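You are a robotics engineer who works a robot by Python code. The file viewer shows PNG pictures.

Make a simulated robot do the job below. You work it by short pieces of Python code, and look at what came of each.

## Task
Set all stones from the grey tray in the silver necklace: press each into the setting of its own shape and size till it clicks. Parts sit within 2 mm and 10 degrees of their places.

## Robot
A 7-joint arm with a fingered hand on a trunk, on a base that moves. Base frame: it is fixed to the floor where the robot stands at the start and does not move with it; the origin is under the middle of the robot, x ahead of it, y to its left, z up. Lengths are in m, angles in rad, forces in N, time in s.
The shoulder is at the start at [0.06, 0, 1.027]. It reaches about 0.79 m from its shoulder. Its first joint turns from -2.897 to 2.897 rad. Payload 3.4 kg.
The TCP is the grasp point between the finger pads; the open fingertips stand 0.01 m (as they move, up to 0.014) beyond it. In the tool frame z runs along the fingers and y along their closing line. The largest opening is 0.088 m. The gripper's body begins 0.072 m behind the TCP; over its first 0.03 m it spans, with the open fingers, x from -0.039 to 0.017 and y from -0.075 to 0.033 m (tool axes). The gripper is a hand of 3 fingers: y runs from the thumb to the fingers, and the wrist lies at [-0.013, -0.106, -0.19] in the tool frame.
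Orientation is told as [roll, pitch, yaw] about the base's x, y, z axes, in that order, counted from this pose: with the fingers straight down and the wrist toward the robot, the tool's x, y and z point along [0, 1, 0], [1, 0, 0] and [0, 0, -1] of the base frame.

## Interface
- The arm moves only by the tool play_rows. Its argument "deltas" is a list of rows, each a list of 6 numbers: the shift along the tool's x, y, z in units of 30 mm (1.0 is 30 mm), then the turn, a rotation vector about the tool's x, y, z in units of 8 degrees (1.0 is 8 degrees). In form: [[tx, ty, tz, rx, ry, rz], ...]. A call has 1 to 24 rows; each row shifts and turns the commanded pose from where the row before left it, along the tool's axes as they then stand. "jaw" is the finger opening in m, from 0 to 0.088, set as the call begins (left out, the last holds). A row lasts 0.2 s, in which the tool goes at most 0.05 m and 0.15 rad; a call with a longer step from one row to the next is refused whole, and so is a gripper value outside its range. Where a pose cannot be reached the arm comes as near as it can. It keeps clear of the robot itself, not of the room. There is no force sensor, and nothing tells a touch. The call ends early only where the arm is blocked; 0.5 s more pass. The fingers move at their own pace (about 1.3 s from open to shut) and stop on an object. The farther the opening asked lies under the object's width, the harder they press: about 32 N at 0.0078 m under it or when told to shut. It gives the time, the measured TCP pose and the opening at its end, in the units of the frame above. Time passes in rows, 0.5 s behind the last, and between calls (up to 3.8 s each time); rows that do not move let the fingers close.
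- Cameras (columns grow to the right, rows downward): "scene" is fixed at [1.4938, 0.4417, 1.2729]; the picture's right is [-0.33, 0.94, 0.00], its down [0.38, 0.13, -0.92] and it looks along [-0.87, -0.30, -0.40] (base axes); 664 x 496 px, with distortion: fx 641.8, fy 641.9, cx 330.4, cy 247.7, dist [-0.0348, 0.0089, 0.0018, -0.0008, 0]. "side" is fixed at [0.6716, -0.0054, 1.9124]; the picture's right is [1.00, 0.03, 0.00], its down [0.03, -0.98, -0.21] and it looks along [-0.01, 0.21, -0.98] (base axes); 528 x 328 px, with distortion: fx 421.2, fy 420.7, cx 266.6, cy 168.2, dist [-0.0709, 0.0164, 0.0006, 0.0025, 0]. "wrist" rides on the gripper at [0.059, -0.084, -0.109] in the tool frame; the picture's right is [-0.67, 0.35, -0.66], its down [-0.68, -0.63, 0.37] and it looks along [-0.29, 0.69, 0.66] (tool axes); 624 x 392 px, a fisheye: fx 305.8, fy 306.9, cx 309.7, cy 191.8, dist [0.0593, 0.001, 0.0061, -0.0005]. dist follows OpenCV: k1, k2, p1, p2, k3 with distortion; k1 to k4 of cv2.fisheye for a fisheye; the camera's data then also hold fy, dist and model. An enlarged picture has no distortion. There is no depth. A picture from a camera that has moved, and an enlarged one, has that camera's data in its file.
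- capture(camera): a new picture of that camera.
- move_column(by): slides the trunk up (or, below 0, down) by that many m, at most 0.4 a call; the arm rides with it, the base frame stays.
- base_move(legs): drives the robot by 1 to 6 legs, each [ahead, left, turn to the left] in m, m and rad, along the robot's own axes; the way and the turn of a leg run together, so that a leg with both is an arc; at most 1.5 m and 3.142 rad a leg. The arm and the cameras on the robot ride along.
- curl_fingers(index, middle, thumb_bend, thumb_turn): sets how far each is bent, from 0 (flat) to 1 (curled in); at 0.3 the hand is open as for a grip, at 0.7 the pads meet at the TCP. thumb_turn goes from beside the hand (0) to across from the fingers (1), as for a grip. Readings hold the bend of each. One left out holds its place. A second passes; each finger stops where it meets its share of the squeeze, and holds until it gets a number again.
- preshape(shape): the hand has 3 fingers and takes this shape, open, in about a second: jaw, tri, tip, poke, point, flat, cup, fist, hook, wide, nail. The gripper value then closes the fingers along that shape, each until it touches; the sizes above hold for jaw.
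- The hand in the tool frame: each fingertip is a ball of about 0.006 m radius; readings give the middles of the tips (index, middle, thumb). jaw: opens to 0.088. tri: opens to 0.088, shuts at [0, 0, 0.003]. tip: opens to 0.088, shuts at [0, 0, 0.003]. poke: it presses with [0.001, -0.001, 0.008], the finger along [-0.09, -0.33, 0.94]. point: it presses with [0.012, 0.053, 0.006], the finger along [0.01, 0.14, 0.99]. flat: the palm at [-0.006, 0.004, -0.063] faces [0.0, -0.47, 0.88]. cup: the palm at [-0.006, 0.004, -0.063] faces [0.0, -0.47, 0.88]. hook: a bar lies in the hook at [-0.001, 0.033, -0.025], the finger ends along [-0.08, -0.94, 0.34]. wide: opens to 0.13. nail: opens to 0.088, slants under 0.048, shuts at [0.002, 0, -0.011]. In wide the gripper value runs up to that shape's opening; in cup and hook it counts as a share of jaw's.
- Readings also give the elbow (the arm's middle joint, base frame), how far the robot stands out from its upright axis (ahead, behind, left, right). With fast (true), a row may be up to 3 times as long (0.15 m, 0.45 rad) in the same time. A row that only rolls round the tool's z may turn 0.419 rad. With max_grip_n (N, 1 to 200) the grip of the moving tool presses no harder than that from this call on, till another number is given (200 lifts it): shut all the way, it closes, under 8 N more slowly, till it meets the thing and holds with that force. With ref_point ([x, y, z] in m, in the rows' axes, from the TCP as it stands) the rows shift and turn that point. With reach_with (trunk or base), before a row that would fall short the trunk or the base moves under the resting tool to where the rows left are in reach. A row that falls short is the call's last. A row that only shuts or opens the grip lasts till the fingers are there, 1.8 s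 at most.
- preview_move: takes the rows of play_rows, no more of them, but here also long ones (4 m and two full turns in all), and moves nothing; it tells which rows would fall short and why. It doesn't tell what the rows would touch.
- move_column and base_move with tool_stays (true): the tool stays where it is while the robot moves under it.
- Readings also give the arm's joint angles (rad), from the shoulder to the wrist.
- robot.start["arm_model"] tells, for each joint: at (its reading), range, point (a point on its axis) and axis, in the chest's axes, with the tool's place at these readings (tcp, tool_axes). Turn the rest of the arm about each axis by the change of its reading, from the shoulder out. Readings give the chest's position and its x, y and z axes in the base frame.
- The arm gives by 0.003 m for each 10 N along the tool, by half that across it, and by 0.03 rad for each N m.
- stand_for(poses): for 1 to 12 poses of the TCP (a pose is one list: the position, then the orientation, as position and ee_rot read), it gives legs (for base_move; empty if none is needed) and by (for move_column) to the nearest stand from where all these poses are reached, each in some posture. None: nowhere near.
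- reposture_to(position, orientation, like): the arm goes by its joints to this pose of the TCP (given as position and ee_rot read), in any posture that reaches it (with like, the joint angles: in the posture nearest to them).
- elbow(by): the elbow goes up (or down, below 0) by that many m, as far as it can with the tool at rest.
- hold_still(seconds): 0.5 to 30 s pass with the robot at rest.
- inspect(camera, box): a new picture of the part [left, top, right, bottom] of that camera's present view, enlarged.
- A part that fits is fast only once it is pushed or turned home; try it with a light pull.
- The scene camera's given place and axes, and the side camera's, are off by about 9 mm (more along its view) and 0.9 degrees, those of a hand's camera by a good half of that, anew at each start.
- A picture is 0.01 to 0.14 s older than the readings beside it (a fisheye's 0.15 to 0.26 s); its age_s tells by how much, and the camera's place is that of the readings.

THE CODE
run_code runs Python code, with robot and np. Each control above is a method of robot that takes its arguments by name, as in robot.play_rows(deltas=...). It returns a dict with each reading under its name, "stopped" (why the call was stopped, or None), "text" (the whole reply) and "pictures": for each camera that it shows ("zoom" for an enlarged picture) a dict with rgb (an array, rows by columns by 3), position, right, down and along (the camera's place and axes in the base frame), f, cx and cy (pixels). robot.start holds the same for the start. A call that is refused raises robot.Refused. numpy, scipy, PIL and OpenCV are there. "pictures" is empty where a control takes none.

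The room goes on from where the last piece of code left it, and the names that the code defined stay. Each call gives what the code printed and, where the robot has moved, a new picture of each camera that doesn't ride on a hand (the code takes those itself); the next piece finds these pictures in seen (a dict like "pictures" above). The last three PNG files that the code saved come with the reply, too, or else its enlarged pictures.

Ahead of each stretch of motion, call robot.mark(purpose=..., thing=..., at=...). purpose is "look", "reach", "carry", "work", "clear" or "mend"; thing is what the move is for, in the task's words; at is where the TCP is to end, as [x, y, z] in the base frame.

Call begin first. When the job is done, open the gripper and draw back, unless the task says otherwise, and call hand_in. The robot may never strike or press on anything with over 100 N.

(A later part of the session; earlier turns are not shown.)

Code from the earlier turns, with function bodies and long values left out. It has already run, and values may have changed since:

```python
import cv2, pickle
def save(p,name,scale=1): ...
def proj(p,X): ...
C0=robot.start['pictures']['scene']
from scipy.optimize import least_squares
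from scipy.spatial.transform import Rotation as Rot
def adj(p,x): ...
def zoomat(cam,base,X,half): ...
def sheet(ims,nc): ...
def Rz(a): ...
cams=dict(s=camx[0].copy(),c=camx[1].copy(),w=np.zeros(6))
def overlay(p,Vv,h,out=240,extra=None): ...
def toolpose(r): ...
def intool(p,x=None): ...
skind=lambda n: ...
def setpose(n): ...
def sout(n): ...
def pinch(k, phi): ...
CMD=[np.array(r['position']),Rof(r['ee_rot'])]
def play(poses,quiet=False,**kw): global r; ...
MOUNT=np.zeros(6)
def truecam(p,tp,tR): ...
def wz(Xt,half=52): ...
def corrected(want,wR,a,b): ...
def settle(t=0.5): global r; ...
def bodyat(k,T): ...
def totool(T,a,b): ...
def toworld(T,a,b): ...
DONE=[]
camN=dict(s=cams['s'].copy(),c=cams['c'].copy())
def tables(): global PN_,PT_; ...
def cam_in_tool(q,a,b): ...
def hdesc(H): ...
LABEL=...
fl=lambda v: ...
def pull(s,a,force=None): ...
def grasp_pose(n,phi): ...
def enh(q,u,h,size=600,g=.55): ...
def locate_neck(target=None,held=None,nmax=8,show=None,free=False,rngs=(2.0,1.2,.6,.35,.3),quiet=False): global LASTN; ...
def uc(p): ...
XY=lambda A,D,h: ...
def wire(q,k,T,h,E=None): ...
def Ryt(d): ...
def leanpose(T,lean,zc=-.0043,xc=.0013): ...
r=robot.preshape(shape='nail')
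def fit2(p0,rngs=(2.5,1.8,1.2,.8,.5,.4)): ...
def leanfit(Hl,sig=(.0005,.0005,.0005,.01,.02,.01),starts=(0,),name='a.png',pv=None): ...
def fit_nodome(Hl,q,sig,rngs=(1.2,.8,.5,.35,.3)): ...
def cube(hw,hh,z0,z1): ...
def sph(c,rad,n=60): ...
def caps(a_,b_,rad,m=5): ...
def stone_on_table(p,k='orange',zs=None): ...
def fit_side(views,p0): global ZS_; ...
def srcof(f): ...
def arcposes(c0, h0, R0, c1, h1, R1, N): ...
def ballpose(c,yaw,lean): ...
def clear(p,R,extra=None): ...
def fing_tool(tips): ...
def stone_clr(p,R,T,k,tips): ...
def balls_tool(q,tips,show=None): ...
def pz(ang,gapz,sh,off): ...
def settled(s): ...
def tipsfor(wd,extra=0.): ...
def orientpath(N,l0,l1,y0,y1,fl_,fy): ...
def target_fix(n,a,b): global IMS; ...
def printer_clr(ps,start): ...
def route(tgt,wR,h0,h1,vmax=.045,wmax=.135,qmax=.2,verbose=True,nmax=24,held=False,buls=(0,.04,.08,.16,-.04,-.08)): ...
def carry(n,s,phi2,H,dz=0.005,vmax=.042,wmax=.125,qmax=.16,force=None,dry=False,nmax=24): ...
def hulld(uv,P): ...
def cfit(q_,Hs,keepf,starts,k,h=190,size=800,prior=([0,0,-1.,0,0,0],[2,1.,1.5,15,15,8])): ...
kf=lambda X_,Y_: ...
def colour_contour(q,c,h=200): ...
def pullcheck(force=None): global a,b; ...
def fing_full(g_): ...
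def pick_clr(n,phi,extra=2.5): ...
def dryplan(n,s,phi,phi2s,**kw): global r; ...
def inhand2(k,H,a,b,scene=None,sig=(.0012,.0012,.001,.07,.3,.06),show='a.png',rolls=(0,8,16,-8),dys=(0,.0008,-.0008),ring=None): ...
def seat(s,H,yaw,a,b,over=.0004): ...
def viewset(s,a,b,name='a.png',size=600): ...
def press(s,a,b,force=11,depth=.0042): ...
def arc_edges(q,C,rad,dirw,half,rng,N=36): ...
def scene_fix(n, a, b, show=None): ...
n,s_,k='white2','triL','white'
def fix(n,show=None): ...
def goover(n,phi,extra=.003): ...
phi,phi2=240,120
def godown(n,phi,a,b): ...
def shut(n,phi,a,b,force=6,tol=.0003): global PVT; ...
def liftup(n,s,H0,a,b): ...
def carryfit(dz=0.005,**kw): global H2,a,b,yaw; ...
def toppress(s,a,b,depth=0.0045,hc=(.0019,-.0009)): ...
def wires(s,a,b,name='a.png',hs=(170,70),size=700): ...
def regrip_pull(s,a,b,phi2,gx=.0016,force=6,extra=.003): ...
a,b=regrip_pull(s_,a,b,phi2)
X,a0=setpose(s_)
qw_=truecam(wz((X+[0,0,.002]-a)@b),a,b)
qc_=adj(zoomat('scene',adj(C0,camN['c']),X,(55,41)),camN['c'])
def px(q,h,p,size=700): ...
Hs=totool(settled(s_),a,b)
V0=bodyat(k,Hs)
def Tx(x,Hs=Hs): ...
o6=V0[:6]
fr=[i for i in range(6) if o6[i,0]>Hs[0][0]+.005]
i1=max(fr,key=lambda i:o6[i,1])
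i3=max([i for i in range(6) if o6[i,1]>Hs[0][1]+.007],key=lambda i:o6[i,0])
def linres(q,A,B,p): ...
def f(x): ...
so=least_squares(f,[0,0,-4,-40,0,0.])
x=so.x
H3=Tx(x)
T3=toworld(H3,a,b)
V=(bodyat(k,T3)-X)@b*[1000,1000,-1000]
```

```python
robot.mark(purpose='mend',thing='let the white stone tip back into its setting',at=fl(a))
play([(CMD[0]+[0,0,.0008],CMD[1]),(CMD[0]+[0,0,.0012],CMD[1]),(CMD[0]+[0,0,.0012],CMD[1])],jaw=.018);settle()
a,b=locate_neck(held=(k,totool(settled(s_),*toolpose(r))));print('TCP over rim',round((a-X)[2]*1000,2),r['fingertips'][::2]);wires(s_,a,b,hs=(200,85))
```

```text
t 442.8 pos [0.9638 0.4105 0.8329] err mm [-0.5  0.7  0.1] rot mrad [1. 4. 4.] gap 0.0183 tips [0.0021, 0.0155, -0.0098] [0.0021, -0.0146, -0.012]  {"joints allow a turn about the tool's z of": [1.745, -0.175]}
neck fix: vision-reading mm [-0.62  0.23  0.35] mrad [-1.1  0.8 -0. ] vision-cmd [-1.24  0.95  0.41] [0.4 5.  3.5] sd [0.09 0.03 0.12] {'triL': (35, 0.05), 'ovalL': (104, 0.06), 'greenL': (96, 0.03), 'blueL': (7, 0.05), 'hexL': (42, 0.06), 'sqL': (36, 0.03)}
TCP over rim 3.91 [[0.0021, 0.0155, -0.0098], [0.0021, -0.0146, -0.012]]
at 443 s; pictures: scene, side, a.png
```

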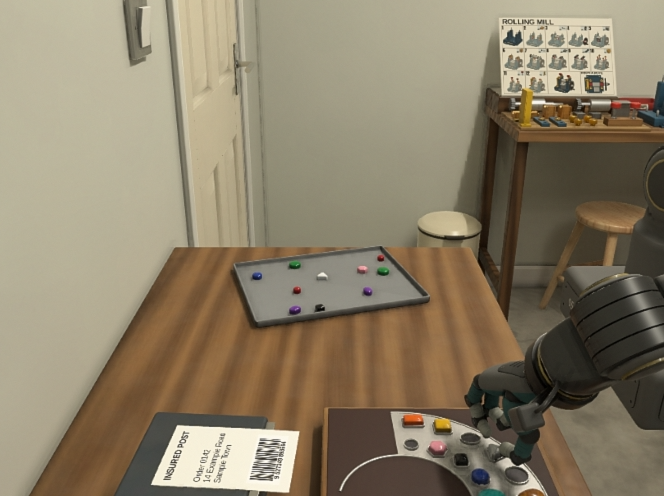

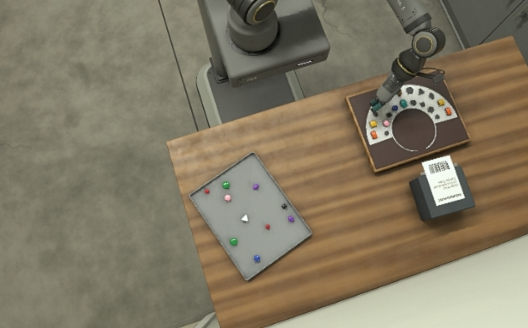

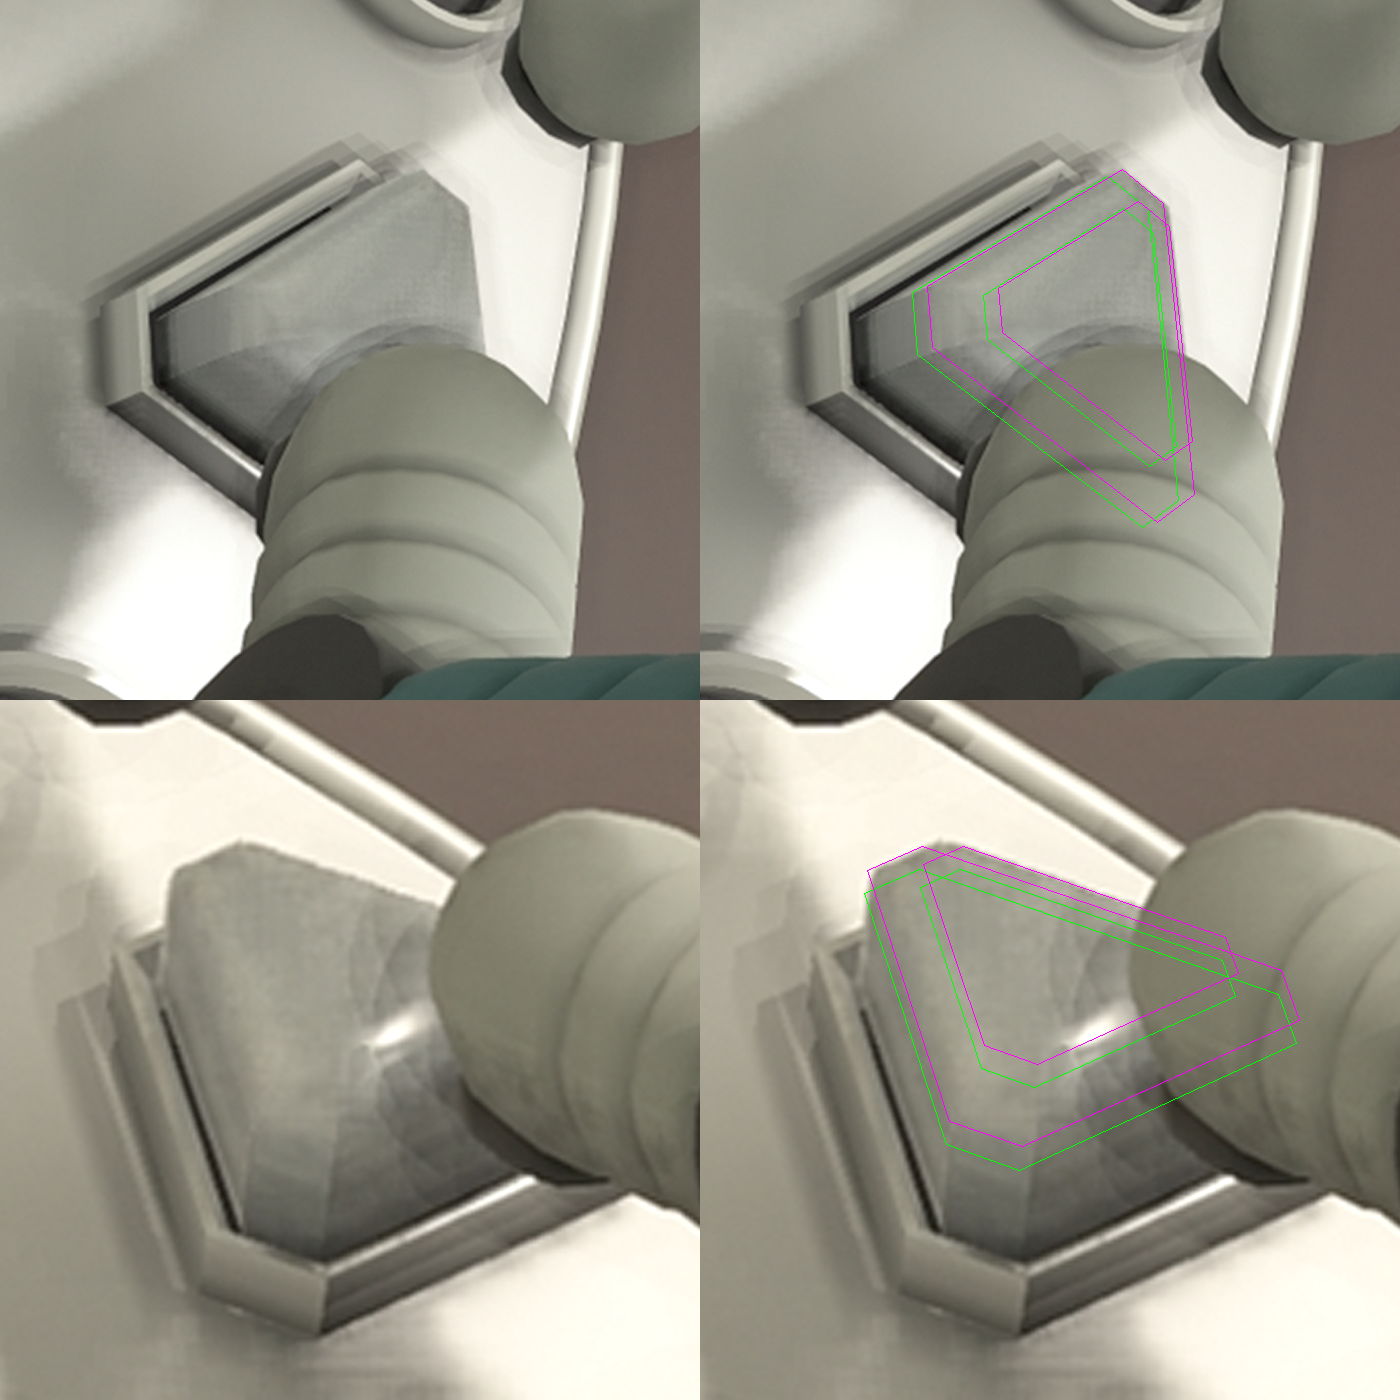

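```python
robot.mark(purpose='work',thing='press the '+LABEL[k]+' till it clicks',at=fl(X+[0,0,.0005]))
play([(CMD[0],CMD[1])],jaw=0.0,max_grip_n=10)
toppress(s_,a,b,.0068,hc=(.0021,-.0016))
a,b=locate_neck(held=(k,totool(settled(s_),*toolpose(r))));print('TCP over rim',round((a-X)[2]*1000,2),r['finger_gap'],r['fingertips'][::2]);wires(s_,a,b)
```

```text
t 444.9 pos [0.9637 0.4105 0.8329] err mm [-0.6  0.7  0.1] rot mrad [3. 6. 4.] gap 0.0 tips [0.003, 0.0031, -0.011] [0.0021, -0.0058, -0.0122]  {"joints allow a turn about the tool's z of": [1.745, -0.175]}
t 446.1 pos [0.9623 0.4107 0.829 ] err mm [-1.9  1.   5.7] rot mrad [-1.  4.  2.] gap 0.0 tips [0.0045, 0.0019, -0.0109] [0.0021, -0.0058, -0.0122]  {"joints allow a turn about the tool's z of": [1.745, -0.175]}
neck fix: vision-reading mm [ 0.47 -0.47  0.81] mrad [-1.1  0.1  1.2] vision-cmd [-1.39  0.51  6.28] [-3.9  2.9  2.7] sd [0.09 0.04 0.11] {'triL': (27, 0.08), 'ovalL': (86, 0.06), 'greenL': (133, 0.03), 'blueL': (13, 0.03), 'hexL': (42, 0.06), 'sqL': (32, 0.05)}
TCP over rim 0.27 0.0 [[0.0045, 0.0019, -0.0109], [0.0021, -0.0058, -0.0122]]
at 447 s; pictures: scene, side, a.png
```

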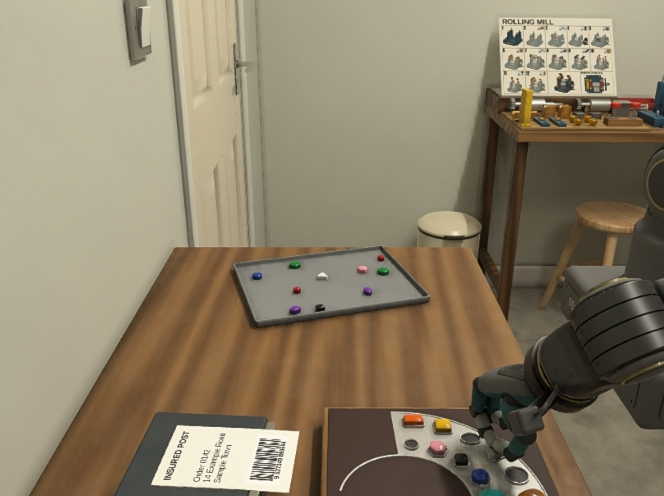

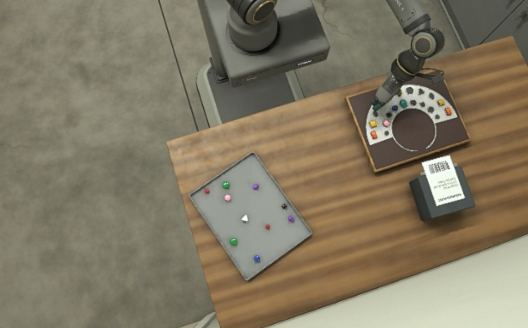

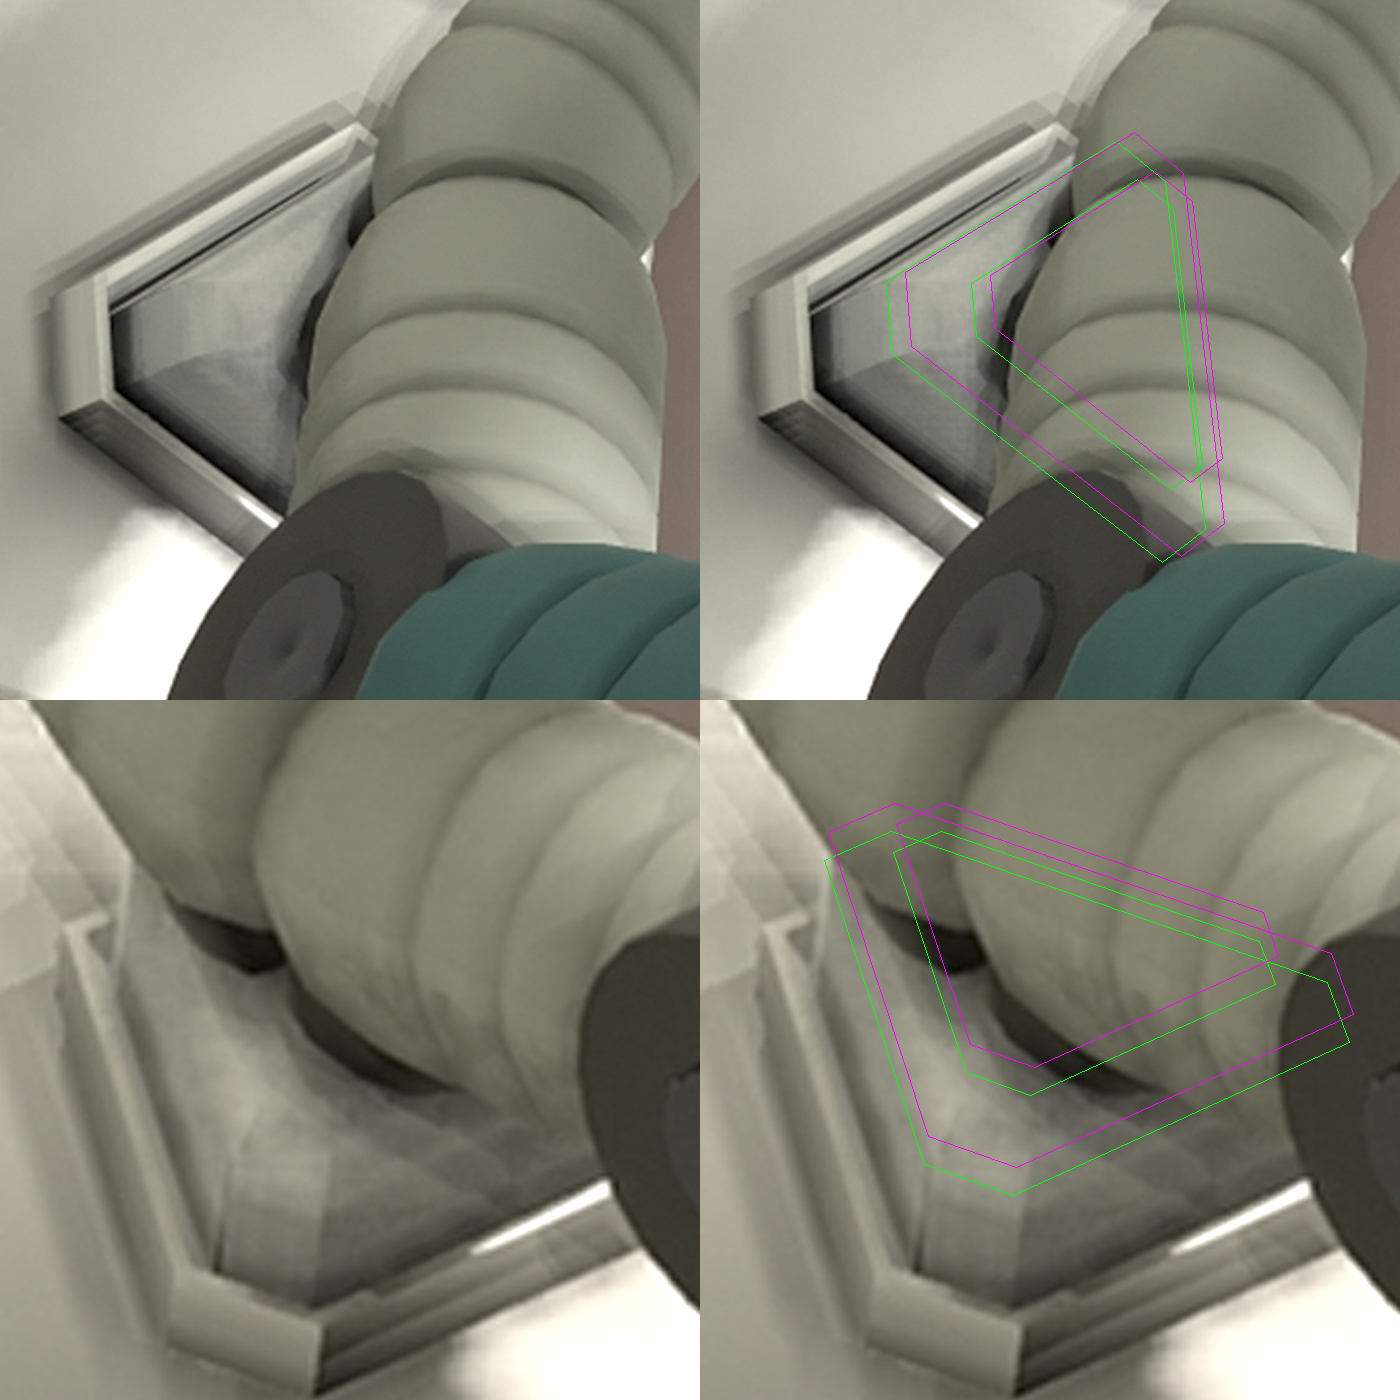

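```python
c,wd=pinch(k,phi2);pre=max(0,(a-CMD[0])[2]-.0005);C=X+Rz(a0)@np.r_[c,0];d=(C-b@[.0018,-.0006,0]-a)*[1,1,0];p0=CMD[0]+[0,0,pre];zt=X[2]-.0031-a[2]-.0004
robot.mark(purpose='work',thing='light pull on the '+LABEL[k],at=fl(a+d+[0,0,zt]))
play([(p0-[0,0,pre*.4],CMD[1]),(p0+[0,0,.0015],CMD[1])])
play([(p0+d*.5+[0,0,.0018],CMD[1]),(p0+d+[0,0,.0018],CMD[1]),(p0+d+[0,0,.0012],CMD[1]),(p0+d+[0,0,zt*.5],CMD[1]),(p0+d+[0,0,zt],CMD[1])],jaw=float(wd+.003));settle()
a,b=locate_neck(held=(k,totool(settled(s_),*toolpose(r))));print('TCP over rim',round((a-X)[2]*1000,2),hdesc(totool(settled(s_),a,b)));wires(s_,a,b,hs=(200,85))
```

```text
t 447.3 pos [0.9648 0.4104 0.8308] err mm [0.6 0.7 0.2] rot mrad [1. 4. 2.] gap 0.0 tips [0.0029, 0.0019, -0.0109] [0.0021, -0.0058, -0.0122]  {"joints allow a turn about the tool's z of": [1.745, -0.175]}
t 449.3 pos [0.9648 0.4105 0.8258] err mm [0.6 1.1 0.5] rot mrad [4. 5. 3.] gap 0.0176 tips [0.0014, 0.0147, -0.0093] [0.0021, -0.0162, -0.0103]  {"joints allow a turn about the tool's z of": [1.745, -0.175]}
neck fix: vision-reading mm [-1.51 -0.09  0.35] mrad [-0.4  0.4 -0.6] vision-cmd [-0.86  1.05  0.81] [3.2 5.4 1.9] sd [0.11 0.05 0.13] {'triL': (34, 0.15), 'ovalL': (88, 0.05), 'greenL': (60, 0.03), 'blueL': (19, 0.04), 'hexL': (43, 0.05), 'sqL': (33, 0.05)}
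TCP over rim -3.19 pivot mm [ 1.62 -1.51 -5.55] base z -1.05 roll -0.3 pitch 0.1 yaw -114.7
at 450 s; pictures: scene, side, a.png
```

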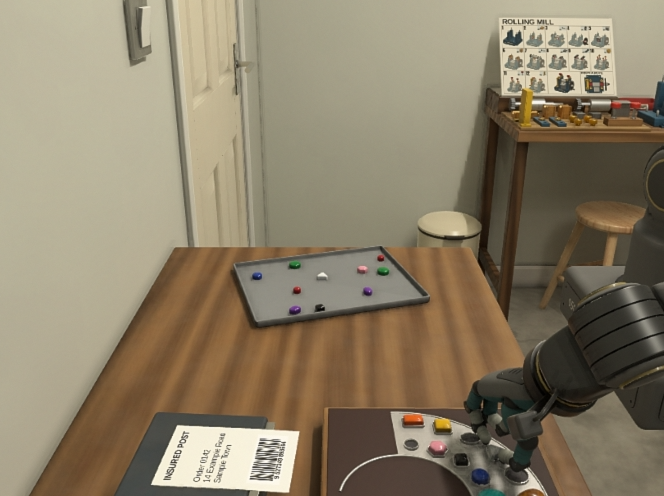

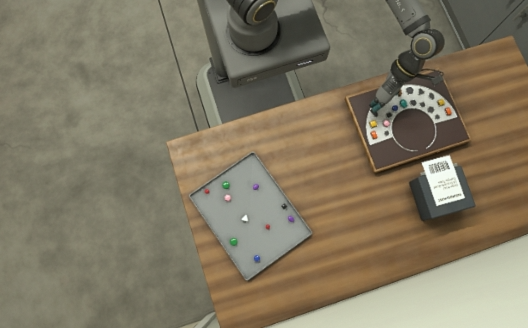

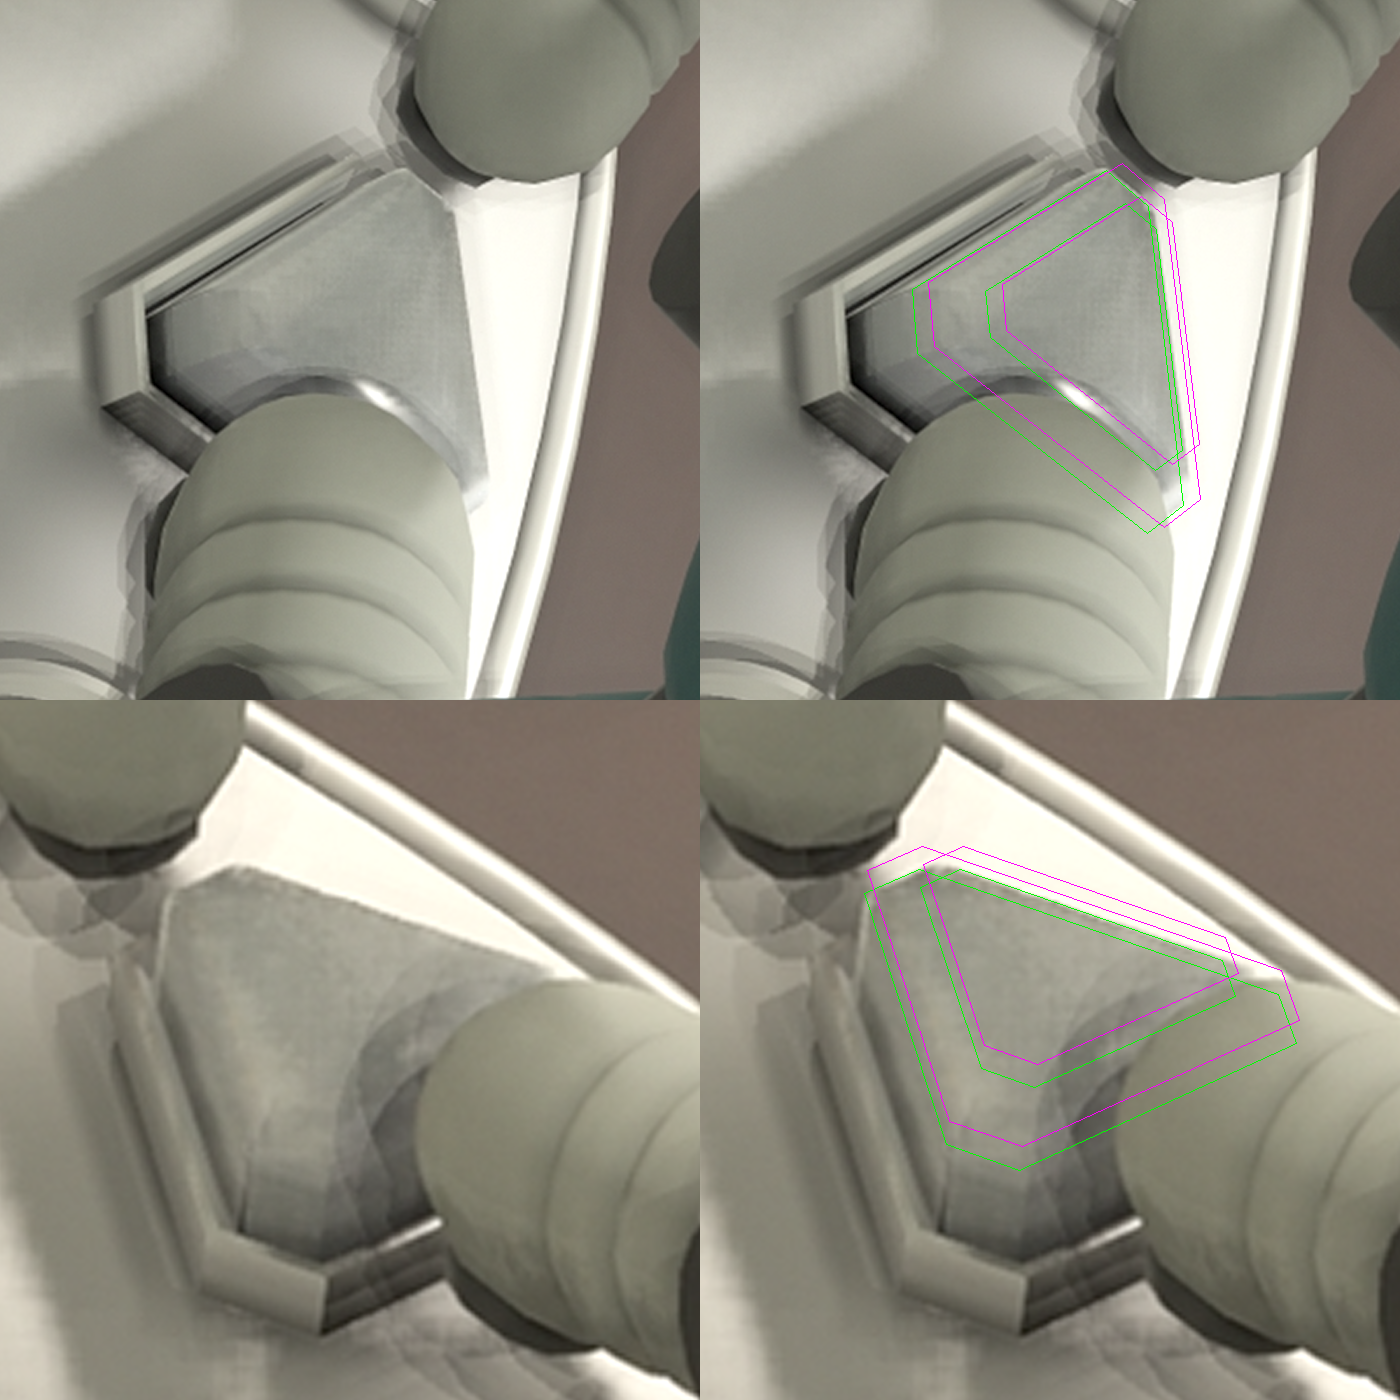

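```python
def lightpull(s,a,b,force=3,rise=.0014):
    X,a0=setpose(s);pre=max(0,(a-CMD[0])[2]+.0004);p0=CMD[0].copy()
    robot.mark(purpose='work',thing='light pull on the '+LABEL[skind(s)],at=fl(a+[0,0,rise]))
    play([(p0+[0,0,z],CMD[1]) for z in(pre*.7,pre+rise*.4,pre+rise)],max_grip_n=force);settle()
    a1,b=locate_neck(held=(skind(s),totool(settled(s),*toolpose(r))));print('hand rose',round((a1-a)[2]*1000,2),'TCP over rim',round((a1-X)[2]*1000,2),'gap',r['finger_gap'],r['fingertips'][::2])
    return a1,b
play([(CMD[0],CMD[1])],jaw=0.0,max_grip_n=3);settle();print(r['finger_gap'])
a,b=lightpull(s_,a,b);wires(s_,a,b,hs=(200,85))
```

```text
t 451.0 pos [0.9623 0.4107 0.8257] err mm [-1.9  1.3  0.4] rot mrad [1. 5. 3.] gap 0.0099 tips [0.0014, 0.01, -0.0107] [0.002, -0.0133, -0.012]  {"joints allow a turn about the tool's z of": [1.745, -0.175]}
0.0099
t 452.6 pos [0.9643 0.4103 0.8273] err mm [ 0.1  0.9 -0.6] rot mrad [2. 4. 3.] gap 0.0099 tips [0.003, 0.01, -0.0101] [0.0019, -0.0125, -0.0118]  {"joints allow a turn about the tool's z of": [1.745, -0.175]}
neck fix: vision-reading mm [-0.77 -0.43  0.85] mrad [-1.4  1.4 -0.1] vision-cmd [-1.23  0.71  0.9 ] [0.8 4.9 2.4] sd [0.09 0.04 0.11] {'triL': (38, 0.06), 'ovalL': (94, 0.05), 'greenL': (97, 0.03), 'blueL': (15, 0.06), 'hexL': (45, 0.06), 'sqL': (33, 0.03)}
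hand rose 2.7 TCP over rim -0.49 gap 0.0081 [[0.0032, 0.0076, -0.012], [0.0019, -0.0125, -0.0118]]
at 453 s; pictures: scene, side, a.png
```

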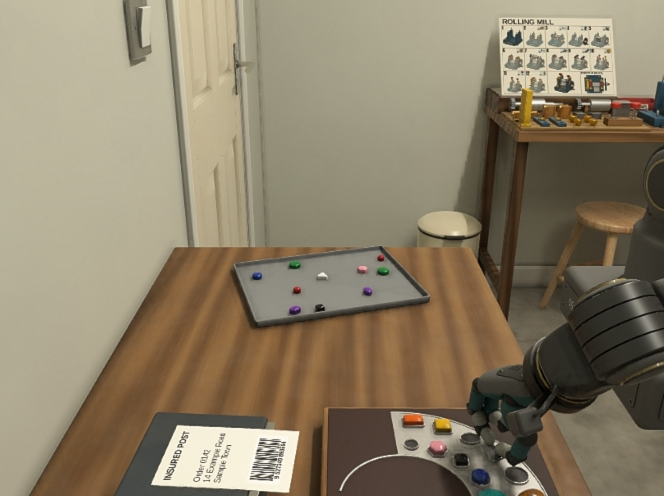

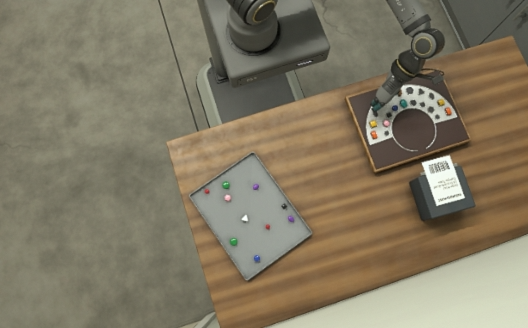

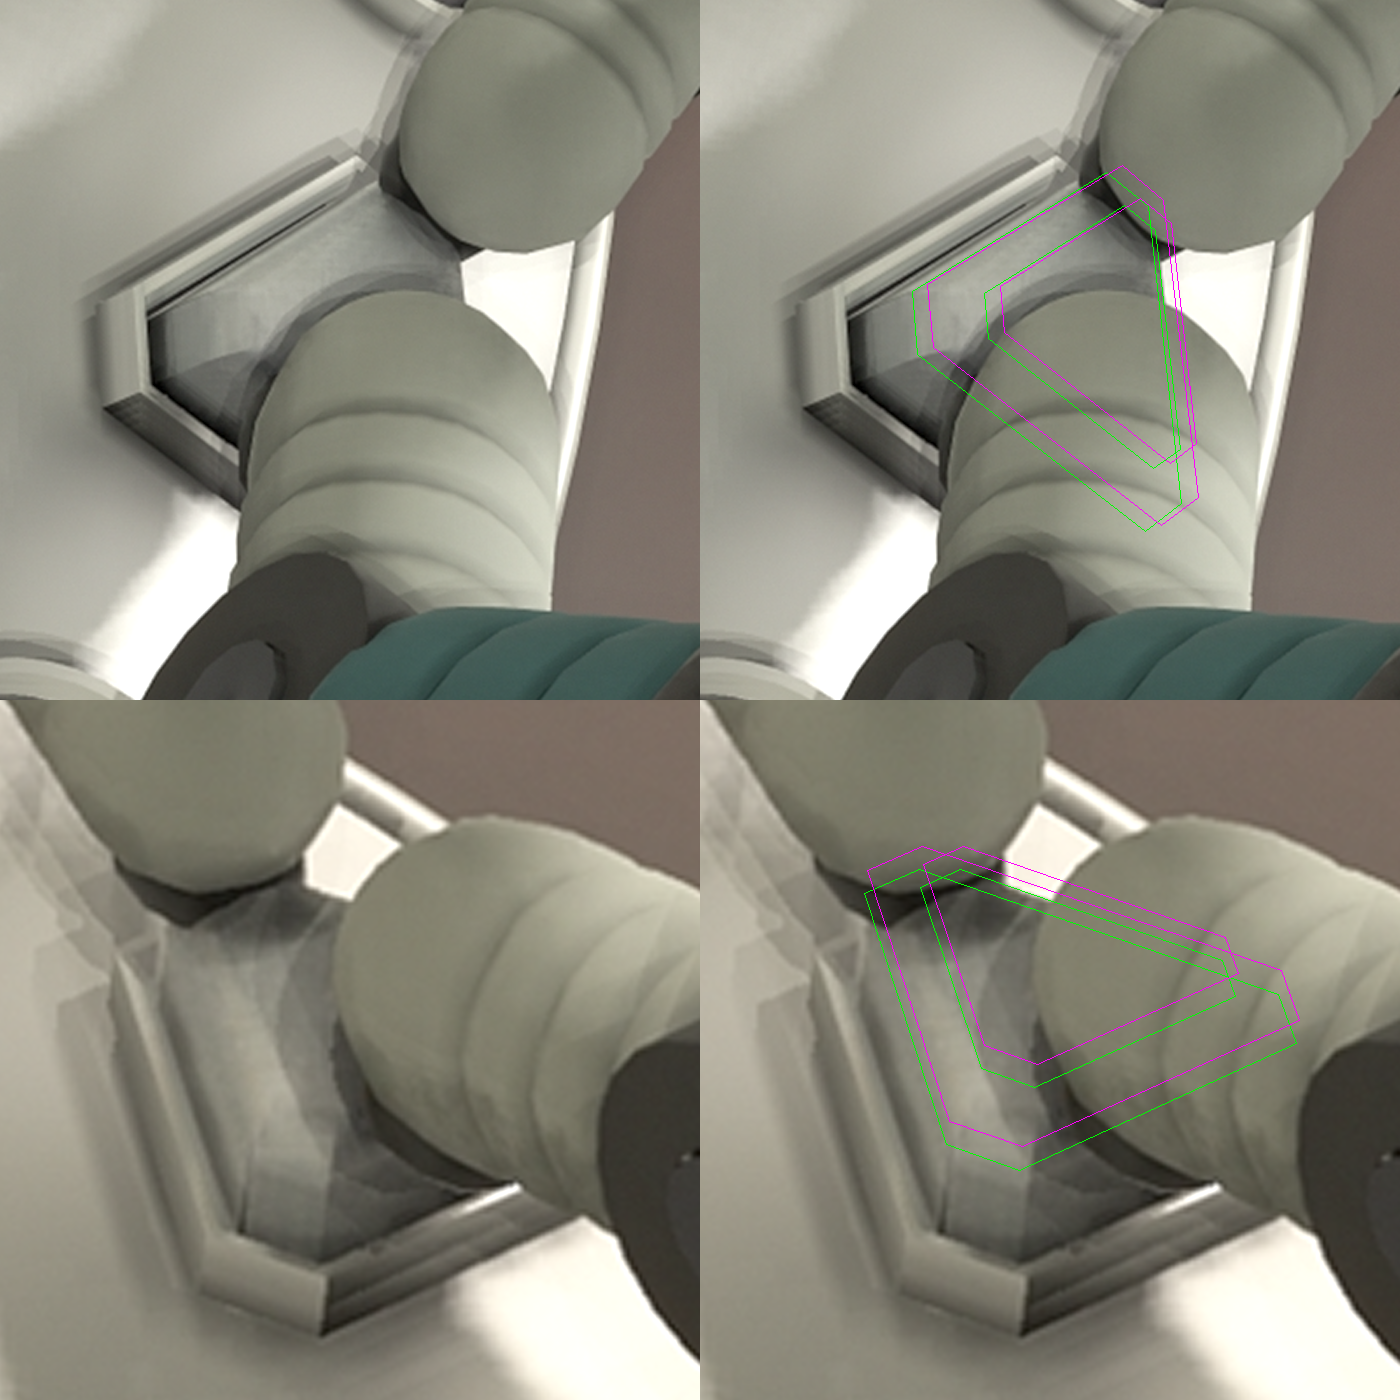

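```python
DONE.append(s_);tables();GOV=None;TILT=0
n,s_,k='green1','greenL','green';GOV=(.0011,-.0019,.0014)
for ph in(210,225,240): print(ph,pick_clr(n,ph,3));dryplan(n,s_,ph,(225,240,315),vmax=.036,wmax=.11,qmax=.13)
```

```text
210 {'rim': 20.3, 'floor': 2.0}
approach route 14 rows bulge 0 turn 0.02 0.7 top 0.871 max joint step 0.17 margin 0.37 end [-0.75  1.06 -1.22  2.04  0.82  0.46  0.6 ] printer 165 bias [ 0.32 -0.   -0.01] zmax -0.0 xrange 0.0 0.32
carry 225 route 18 rows bulge 0.04 turn 0.25 0.97 top 0.862 max joint step 0.13 margin 0.38 end [-2.02  1.3  -1.37  1.78  0.7   1.08  1.32] printer 157 bias [ 0.23  0.04 -0.  ] zmax 0.02 xrange 0.0 0.23
carry 240 route 18 rows bulge 0.08 turn 0.02 0.96 top 0.862 max joint step 0.13 margin 0.33 end [-2.08  1.22 -1.35  1.91  0.7   0.86  1.08] printer 146 bias [ 0.22  0.09 -0.03] zmax -0.0 xrange 0.0 0.22
carry 315 route 28 rows bulge 0.16 turn 0.02 0.96 top 0.862 max joint step 0.13 margin 0.22 end [-0.64  0.31  0.13  2.26  0.28 -0.08 -0.32] printer 119 bias [0.04 0.07 0.1 ] zmax 0.1 xrange 0.0 0.06
225 {'rim': 17.6, 'floor': 2.0}
approach route 15 rows bulge 0 turn 0.25 0.97 top 0.871 max joint step 0.19 margin 0.27 end [-0.62  0.8  -1.05  2.14  0.78  0.19  0.26] printer 165 bias [0.3  0.03 0.02] zmax 0.02 xrange 0.0 0.3
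carry 225 route 19 rows bulge 0.16 turn 0.02 0.7 top 0.862 max joint step 0.12 margin 0.39 end [-2.02  1.3  -1.37  1.78  0.69  1.08  1.32] printer 144 bias [0.2  0.09 0.02] zmax 0.03 xrange -0.0 0.2
carry 240 route 19 rows bulge 0.08 turn 0.02 0.7 top 0.862 max joint step 0.13 margin 0.24 end [-2.09  1.23 -1.36  1.91  0.72  0.86  1.08] printer 145 bias [ 0.2   0.13 -0.04] zmax 0.01 xrange -0.0 0.2
carry 315 route 25 rows bulge 0.16 turn 0.02 0.96 top 0.862 max joint step 0.13 margin 0.21 end [-0.64  0.31  0.14  2.26  0.29 -0.08 -0.33] printer 120 bias [0.04 0.1  0.07] zmax 0.07 xrange -0.0 0.05
240 {'rim': 9.5, 'floor': 2.0}
approach route 16 rows bulge 0.08 turn 0.02 0.7 top 0.871 max joint step 0.19 margin 0.27 end [-0.25  0.52 -0.69  2.19  0.67 -0.03 -0.08] printer 164 bias [0.24 0.05 0.12] zmax 0.12 xrange 0.0 0.26
carry 225 route 22 rows bulge 0.16 turn 0.02 0.7 top 0.862 max joint step 0.12 margin 0.34 end [-2.02  1.33 -1.39  1.78  0.73  1.1   1.3 ] printer 144 bias [0.15 0.07 0.09] zmax 0.11 xrange -0.02 0.15
carry 240 route 22 rows bulge 0.16 turn 0.02 0.96 top 0.862 max joint step 0.12 margin 0.32 end [-2.09  1.25 -1.37  1.91  0.75  0.88  1.06] printer 135 bias [0.13 0.1  0.07] zmax 0.09 xrange -0.01 0.13
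carry 315 route 22 rows bulge 0.16 turn 0.02 0.96 top 0.862 max joint step 0.12 margin 0.2 end [-0.6   0.31  0.17  2.26  0.4  -0.08 -0.44] printer 120 bias [0.03 0.15 0.04] zmax 0.04 xrange -0.0 0.05
at 453 s; pictures: none, as the robot has not moved
```

```python
phi,phi2=240,315
goover(n,phi);a,b,d,sc,ims=fix(n,'b.png');want,wR,wd=grasp_pose(n,phi);print('to go in tool',np.round(b.T@(want-a)*1000,2))
X,a0=setpose('triL');qc_=adj(zoomat('scene',adj(C0,camN['c']),X,(55,41)),camN['c']);imT=overlay(qc_,bodyat('white',settled('triL')),90,450)
tp=np.array(r['fingertips']);qT=intool(wz(np.array([.002,0,-.006])),MOUNT);qS=cam_in_tool(adj(zoomat('scene',adj(C0,cams['c']),a+[0,0,.005],(55,41)),cams['c']),a,b)
ims=[]
for q,h in((qT,90),(qS,42)):
    for i in(0,2): ims.append(enh(q,proj(q,tp[i]+[0,0,.004])[0],h,450,.6))
save(sheet(ims+[imT],3),'a.png')
```

```text
route 16 rows bulge 0.08 turn 0.02 0.7 top 0.871 max joint step 0.19 margin 0.27 end [-0.25  0.52 -0.69  2.19  0.67 -0.03 -0.08] printer 164 bias [0.24 0.05 0.12] zmax 0.12 xrange 0.0 0.26
t 457.1 pos [0.5528 0.177  0.8118] err mm [-1.   0.7  0.6] rot mrad [3. 1. 0.] gap 0.0217 tips [0.0016, 0.0169, -0.0108] [0.0018, -0.0178, -0.0109]  {"joints allow a turn about the tool's z of": [3.142, 0.0]}
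tray fix: vision-reading mm [0.43 0.56 0.41] mrad [ 0.2  0.1 -0.6] vision-cmd [-0.47  1.33  1.12] [ 2.  -0.9 -0.2] {'pink1': 0.07, 'purple1': 0.09, 'white1': 0.03, 'green1': 0.08}
target green1 shift mm/deg [ 0.09 -0.14  0.  ] [(181, 0.04)] 143
scene fix: hand higher by -0.01 mm rest [-0.    0.05 -0.02] stone shift [-0.13 -0.07] balls [[1.7, 17.2, -10.3], [2.4, -17.6, -11.6]] [0.18, 0.19]
to go in tool [1.39 0.09 9.4 ]
at 458 s; pictures: scene, side, b.png, a.png
```

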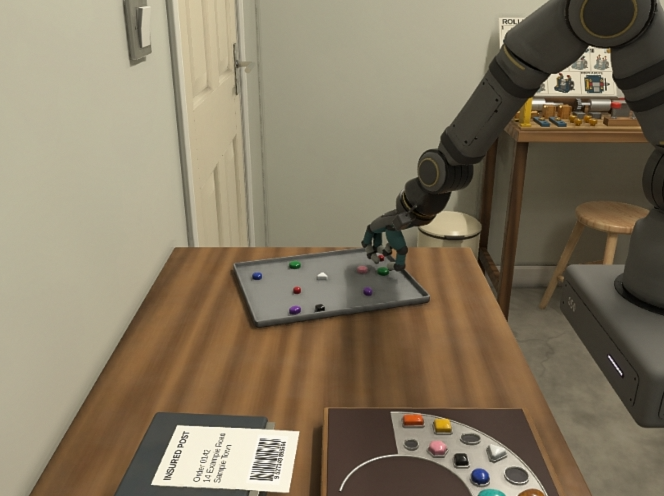

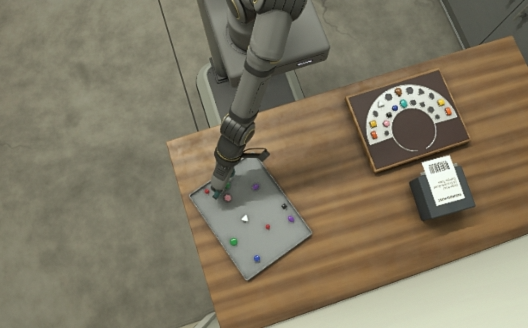

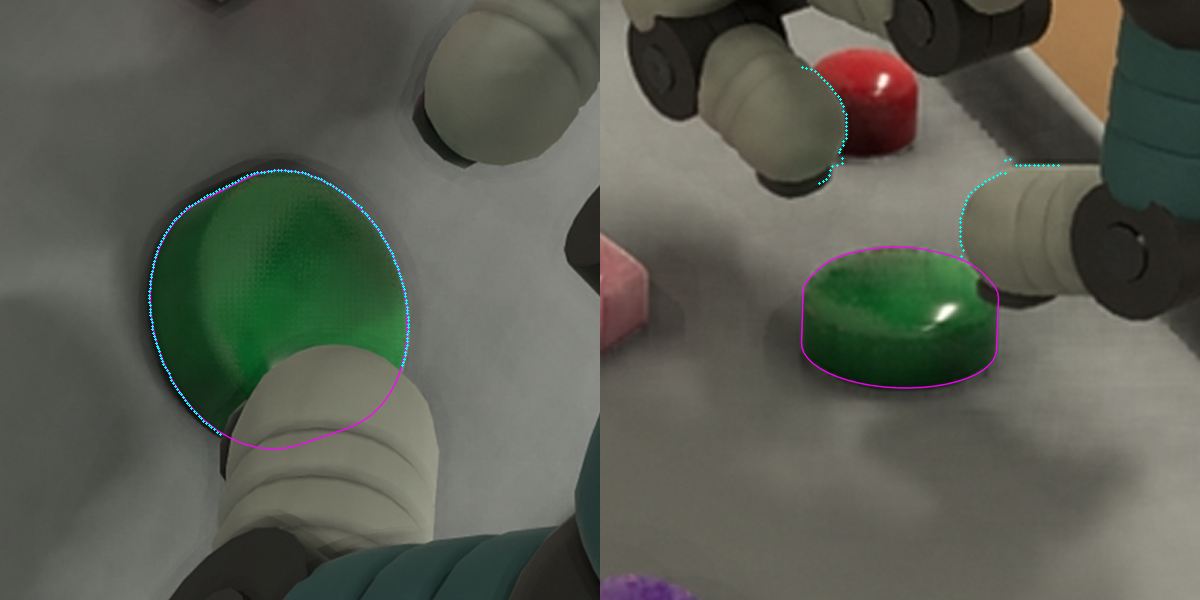

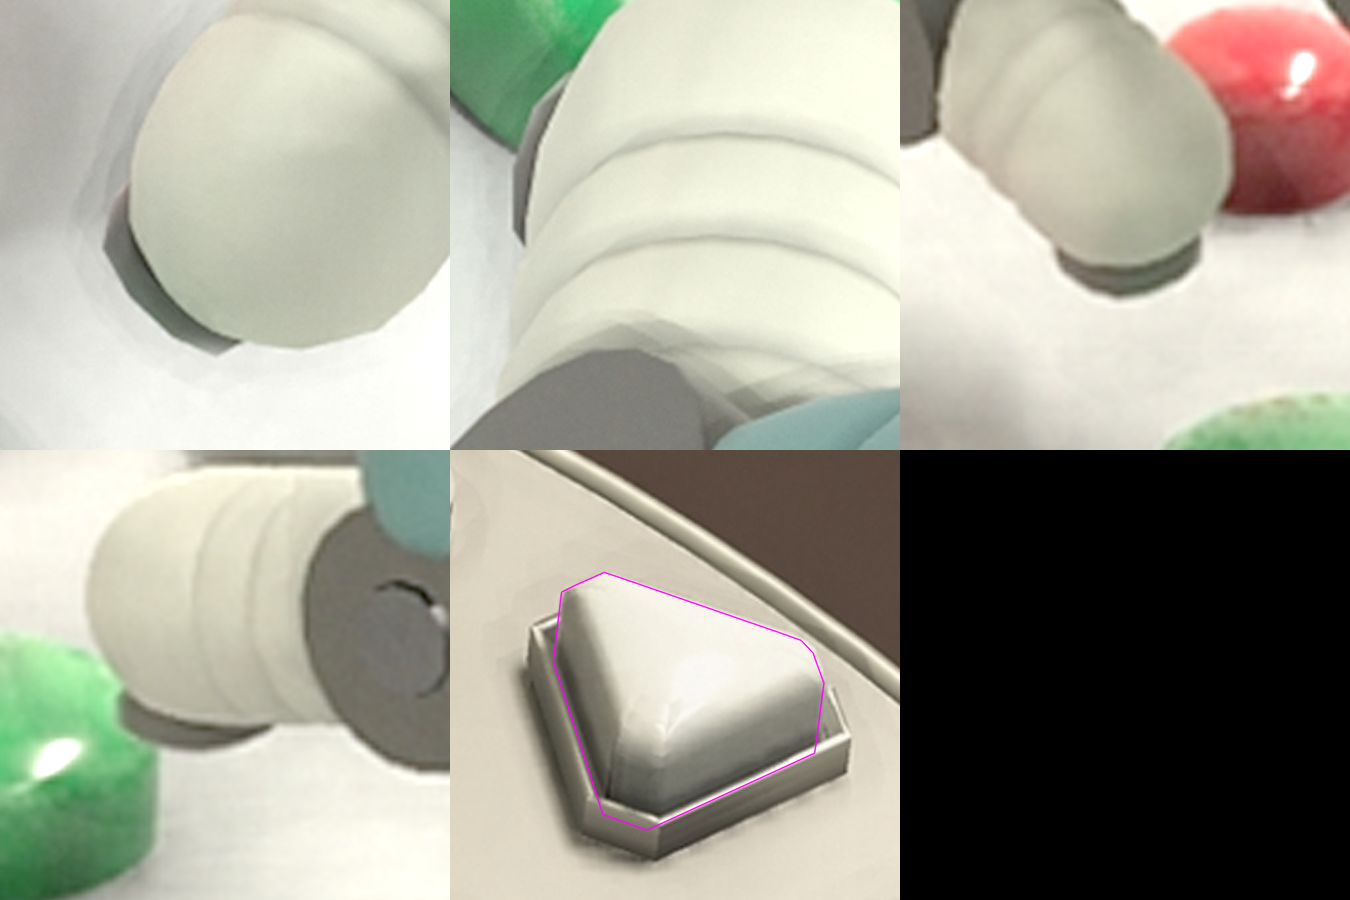

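```python
PN={0:([(128,185),(104,245),(120,280),(150,315),(180,337),(215,355),(240,342)],[(157,255),(162,272),(185,288),(215,296),(250,293),(280,280),(298,262),(300,243)]),
    2:([(118,75),(85,103),(63,165),(63,228),(75,245)],[(118,250),(118,268),(140,287),(180,298),(220,297),(255,287),(272,275)])}
tt=np.linspace(0,2*np.pi,40,endpoint=False)
def nailpts(c,ax,ay,t,kind_):
    if kind_=='cyl': return np.vstack([c+np.c_[ax*np.cos(tt),ay*np.sin(tt),np.full(40,s*t)] for s in(-1,1)])/1000
    return np.vstack([c+np.c_[ax*np.cos(tt)*np.cos(e),ay*np.sin(tt)*np.cos(e),np.full(40,t*np.sin(e))] for e in np.linspace(-1.4,1.4,9)])/1000
for kd in('cyl','ell'):
    def f(x):
        o=[]
        for j,i in enumerate((0,2)):
            V=nailpts(x[3*j:3*j+3],x[6]*(1,x[9])[j],x[7]*(1,x[9])[j],x[8],kd)
            for q,h,P_ in((qT,90,PN[i][0]),(qS,42,PN[i][1])):
                u=proj(q,tp[i]+[0,0,.004])[0];ppm=q['f']/((tp[i]-q['position'])@q['along'])/1000
                o.append(hulld(proj(q,V),u+(np.array(P_,float)-225)*h/225)/ppm/.1)
        return np.r_[np.concatenate(o),(x[6:]-[3.8,3.5,.8,1.08])/[.6,.6,.5,.1]]
    so=least_squares(f,[2,16.5,-5.3,2,-16.2,-5.5,3.8,3.5,.8,1.08]);print(kd,so.x.round(2),np.sqrt(np.diag(np.linalg.inv(so.jac.T@so.jac))).round(2),round(so.cost,1))
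print(tp*1000)
```

```text
cyl [  1.15  17.03  -5.14   2.83 -16.9   -5.42   3.65   3.58   0.8    1.08] [0.11 0.13 0.51 0.12 0.11 0.51 0.06 0.09 0.5  0.03] 19.8
ell [  1.37  16.74  -5.06   2.85 -17.03  -5.17   3.8    3.68   1.51   1.09] [0.11 0.13 0.14 0.12 0.11 0.13 0.06 0.09 0.16 0.03] 23.2
[[  1.6  16.9 -10.8]
 [ -6.3  -3.2 -39.9]
 [  1.8 -17.8 -10.9]]
at 458 s; pictures: none, as the robot has not moved
```

```python
def godown(n,phi,a,b,low=.0007):
    want,wR,wd=grasp_pose(n,phi);tp_,tR_=corrected(want,wR,a,b);tp_=tp_-[0,0,low];dz=CMD[0][2]-tp_[2]
    play([(tp_+[0,0,dz*f],tR_) for f in(.7,.3,.06,0)]);settle()
    a,b,d,sc,ims=fix(n);want,wR,wd=grasp_pose(n,phi);print('to go in tool',np.round(b.T@(want-a)*1000,2),'yaw',round(np.degrees(Rot.from_matrix(b.T@wR).as_rotvec()[2]),1));return a,b,d,sc,ims
GOV=(.0017,-.0019,.0017)
a,b,d,sc,ims=godown(n,phi,a,b,low=.0002)
assert sc>50 and np.abs(d[:2]).max()<.0015
a,b,H0=shut(n,phi,a,b,3.5,tol=.00025);save(np.hstack(ims+[IMS[0]]),'a.png')
```

```text
t 458.8 pos [0.5538 0.1757 0.8031] err mm [-0.6 -0.2  1.5] rot mrad [ 5. -0.  0.] gap 0.0217 tips [0.0016, 0.0169, -0.0108] [0.0018, -0.0178, -0.0109]  {"joints allow a turn about the tool's z of": [3.142, -4.014]}
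tray fix: vision-reading mm [ 0.27  1.47 -0.03] mrad [-0.6 -0.4 -0.8] vision-cmd [-0.37  1.29  1.48] [ 4.1 -0.6 -0.5] {'pink1': 0.06, 'purple1': 0.11, 'white1': 0.05, 'green1': 0.07}
target green1 shift mm/deg [ 0.03 -0.14  0.  ] [(195, 0.04)] 141
scene fix: hand higher by 0.09 mm rest [ 0.02 -0.13  0.03] stone shift [-0.1 -0.1] balls [[1.7, 17.2, -10.3], [2.4, -17.6, -11.5]] [0.11, 0.17]
to go in tool [-0.21  0.13  0.27] yaw -0.0
tray fix: vision-reading mm [ 0.22  1.28 -0.21] mrad [-1.5  0.5 -0.7] vision-cmd [-0.42  1.1   1.31] [ 3.1  0.4 -0.5] {'pink1': 0.07, 'purple1': 0.07, 'white1': 0.05}
t 460.3 pos [0.5537 0.1758 0.8033] err mm [-0.7 -0.1  1.7] rot mrad [ 5. -0.  0.] gap 0.0161 tips [0.0027, 0.0131, -0.0107] [0.0022, -0.0147, -0.0123]  {"joints allow a turn about the tool's z of": [3.142, -4.014]}
0.0159 [[0.0027, 0.0131, -0.0107], [0.0022, -0.0147, -0.0123]]
tray fix: vision-reading mm [ 0.32  1.24 -0.18] mrad [-1.1  0.5 -0.9] vision-cmd [-0.43  1.17  1.63] [ 3.6  0.3 -0.7] {'pink1': 0.07, 'purple1': 0.07, 'white1': 0.05}
target green1 shift mm/deg [0.03 0.4  0.  ] [(158, 0.06)] 98
TCP height -1.31 pivot mm [ 1.35 -0.6  -5.83] base z -1.33 roll -0.0 pitch -0.1 yaw 120.0 fingers say y -0.15
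at 461 s; pictures: scene, side, a.png
```

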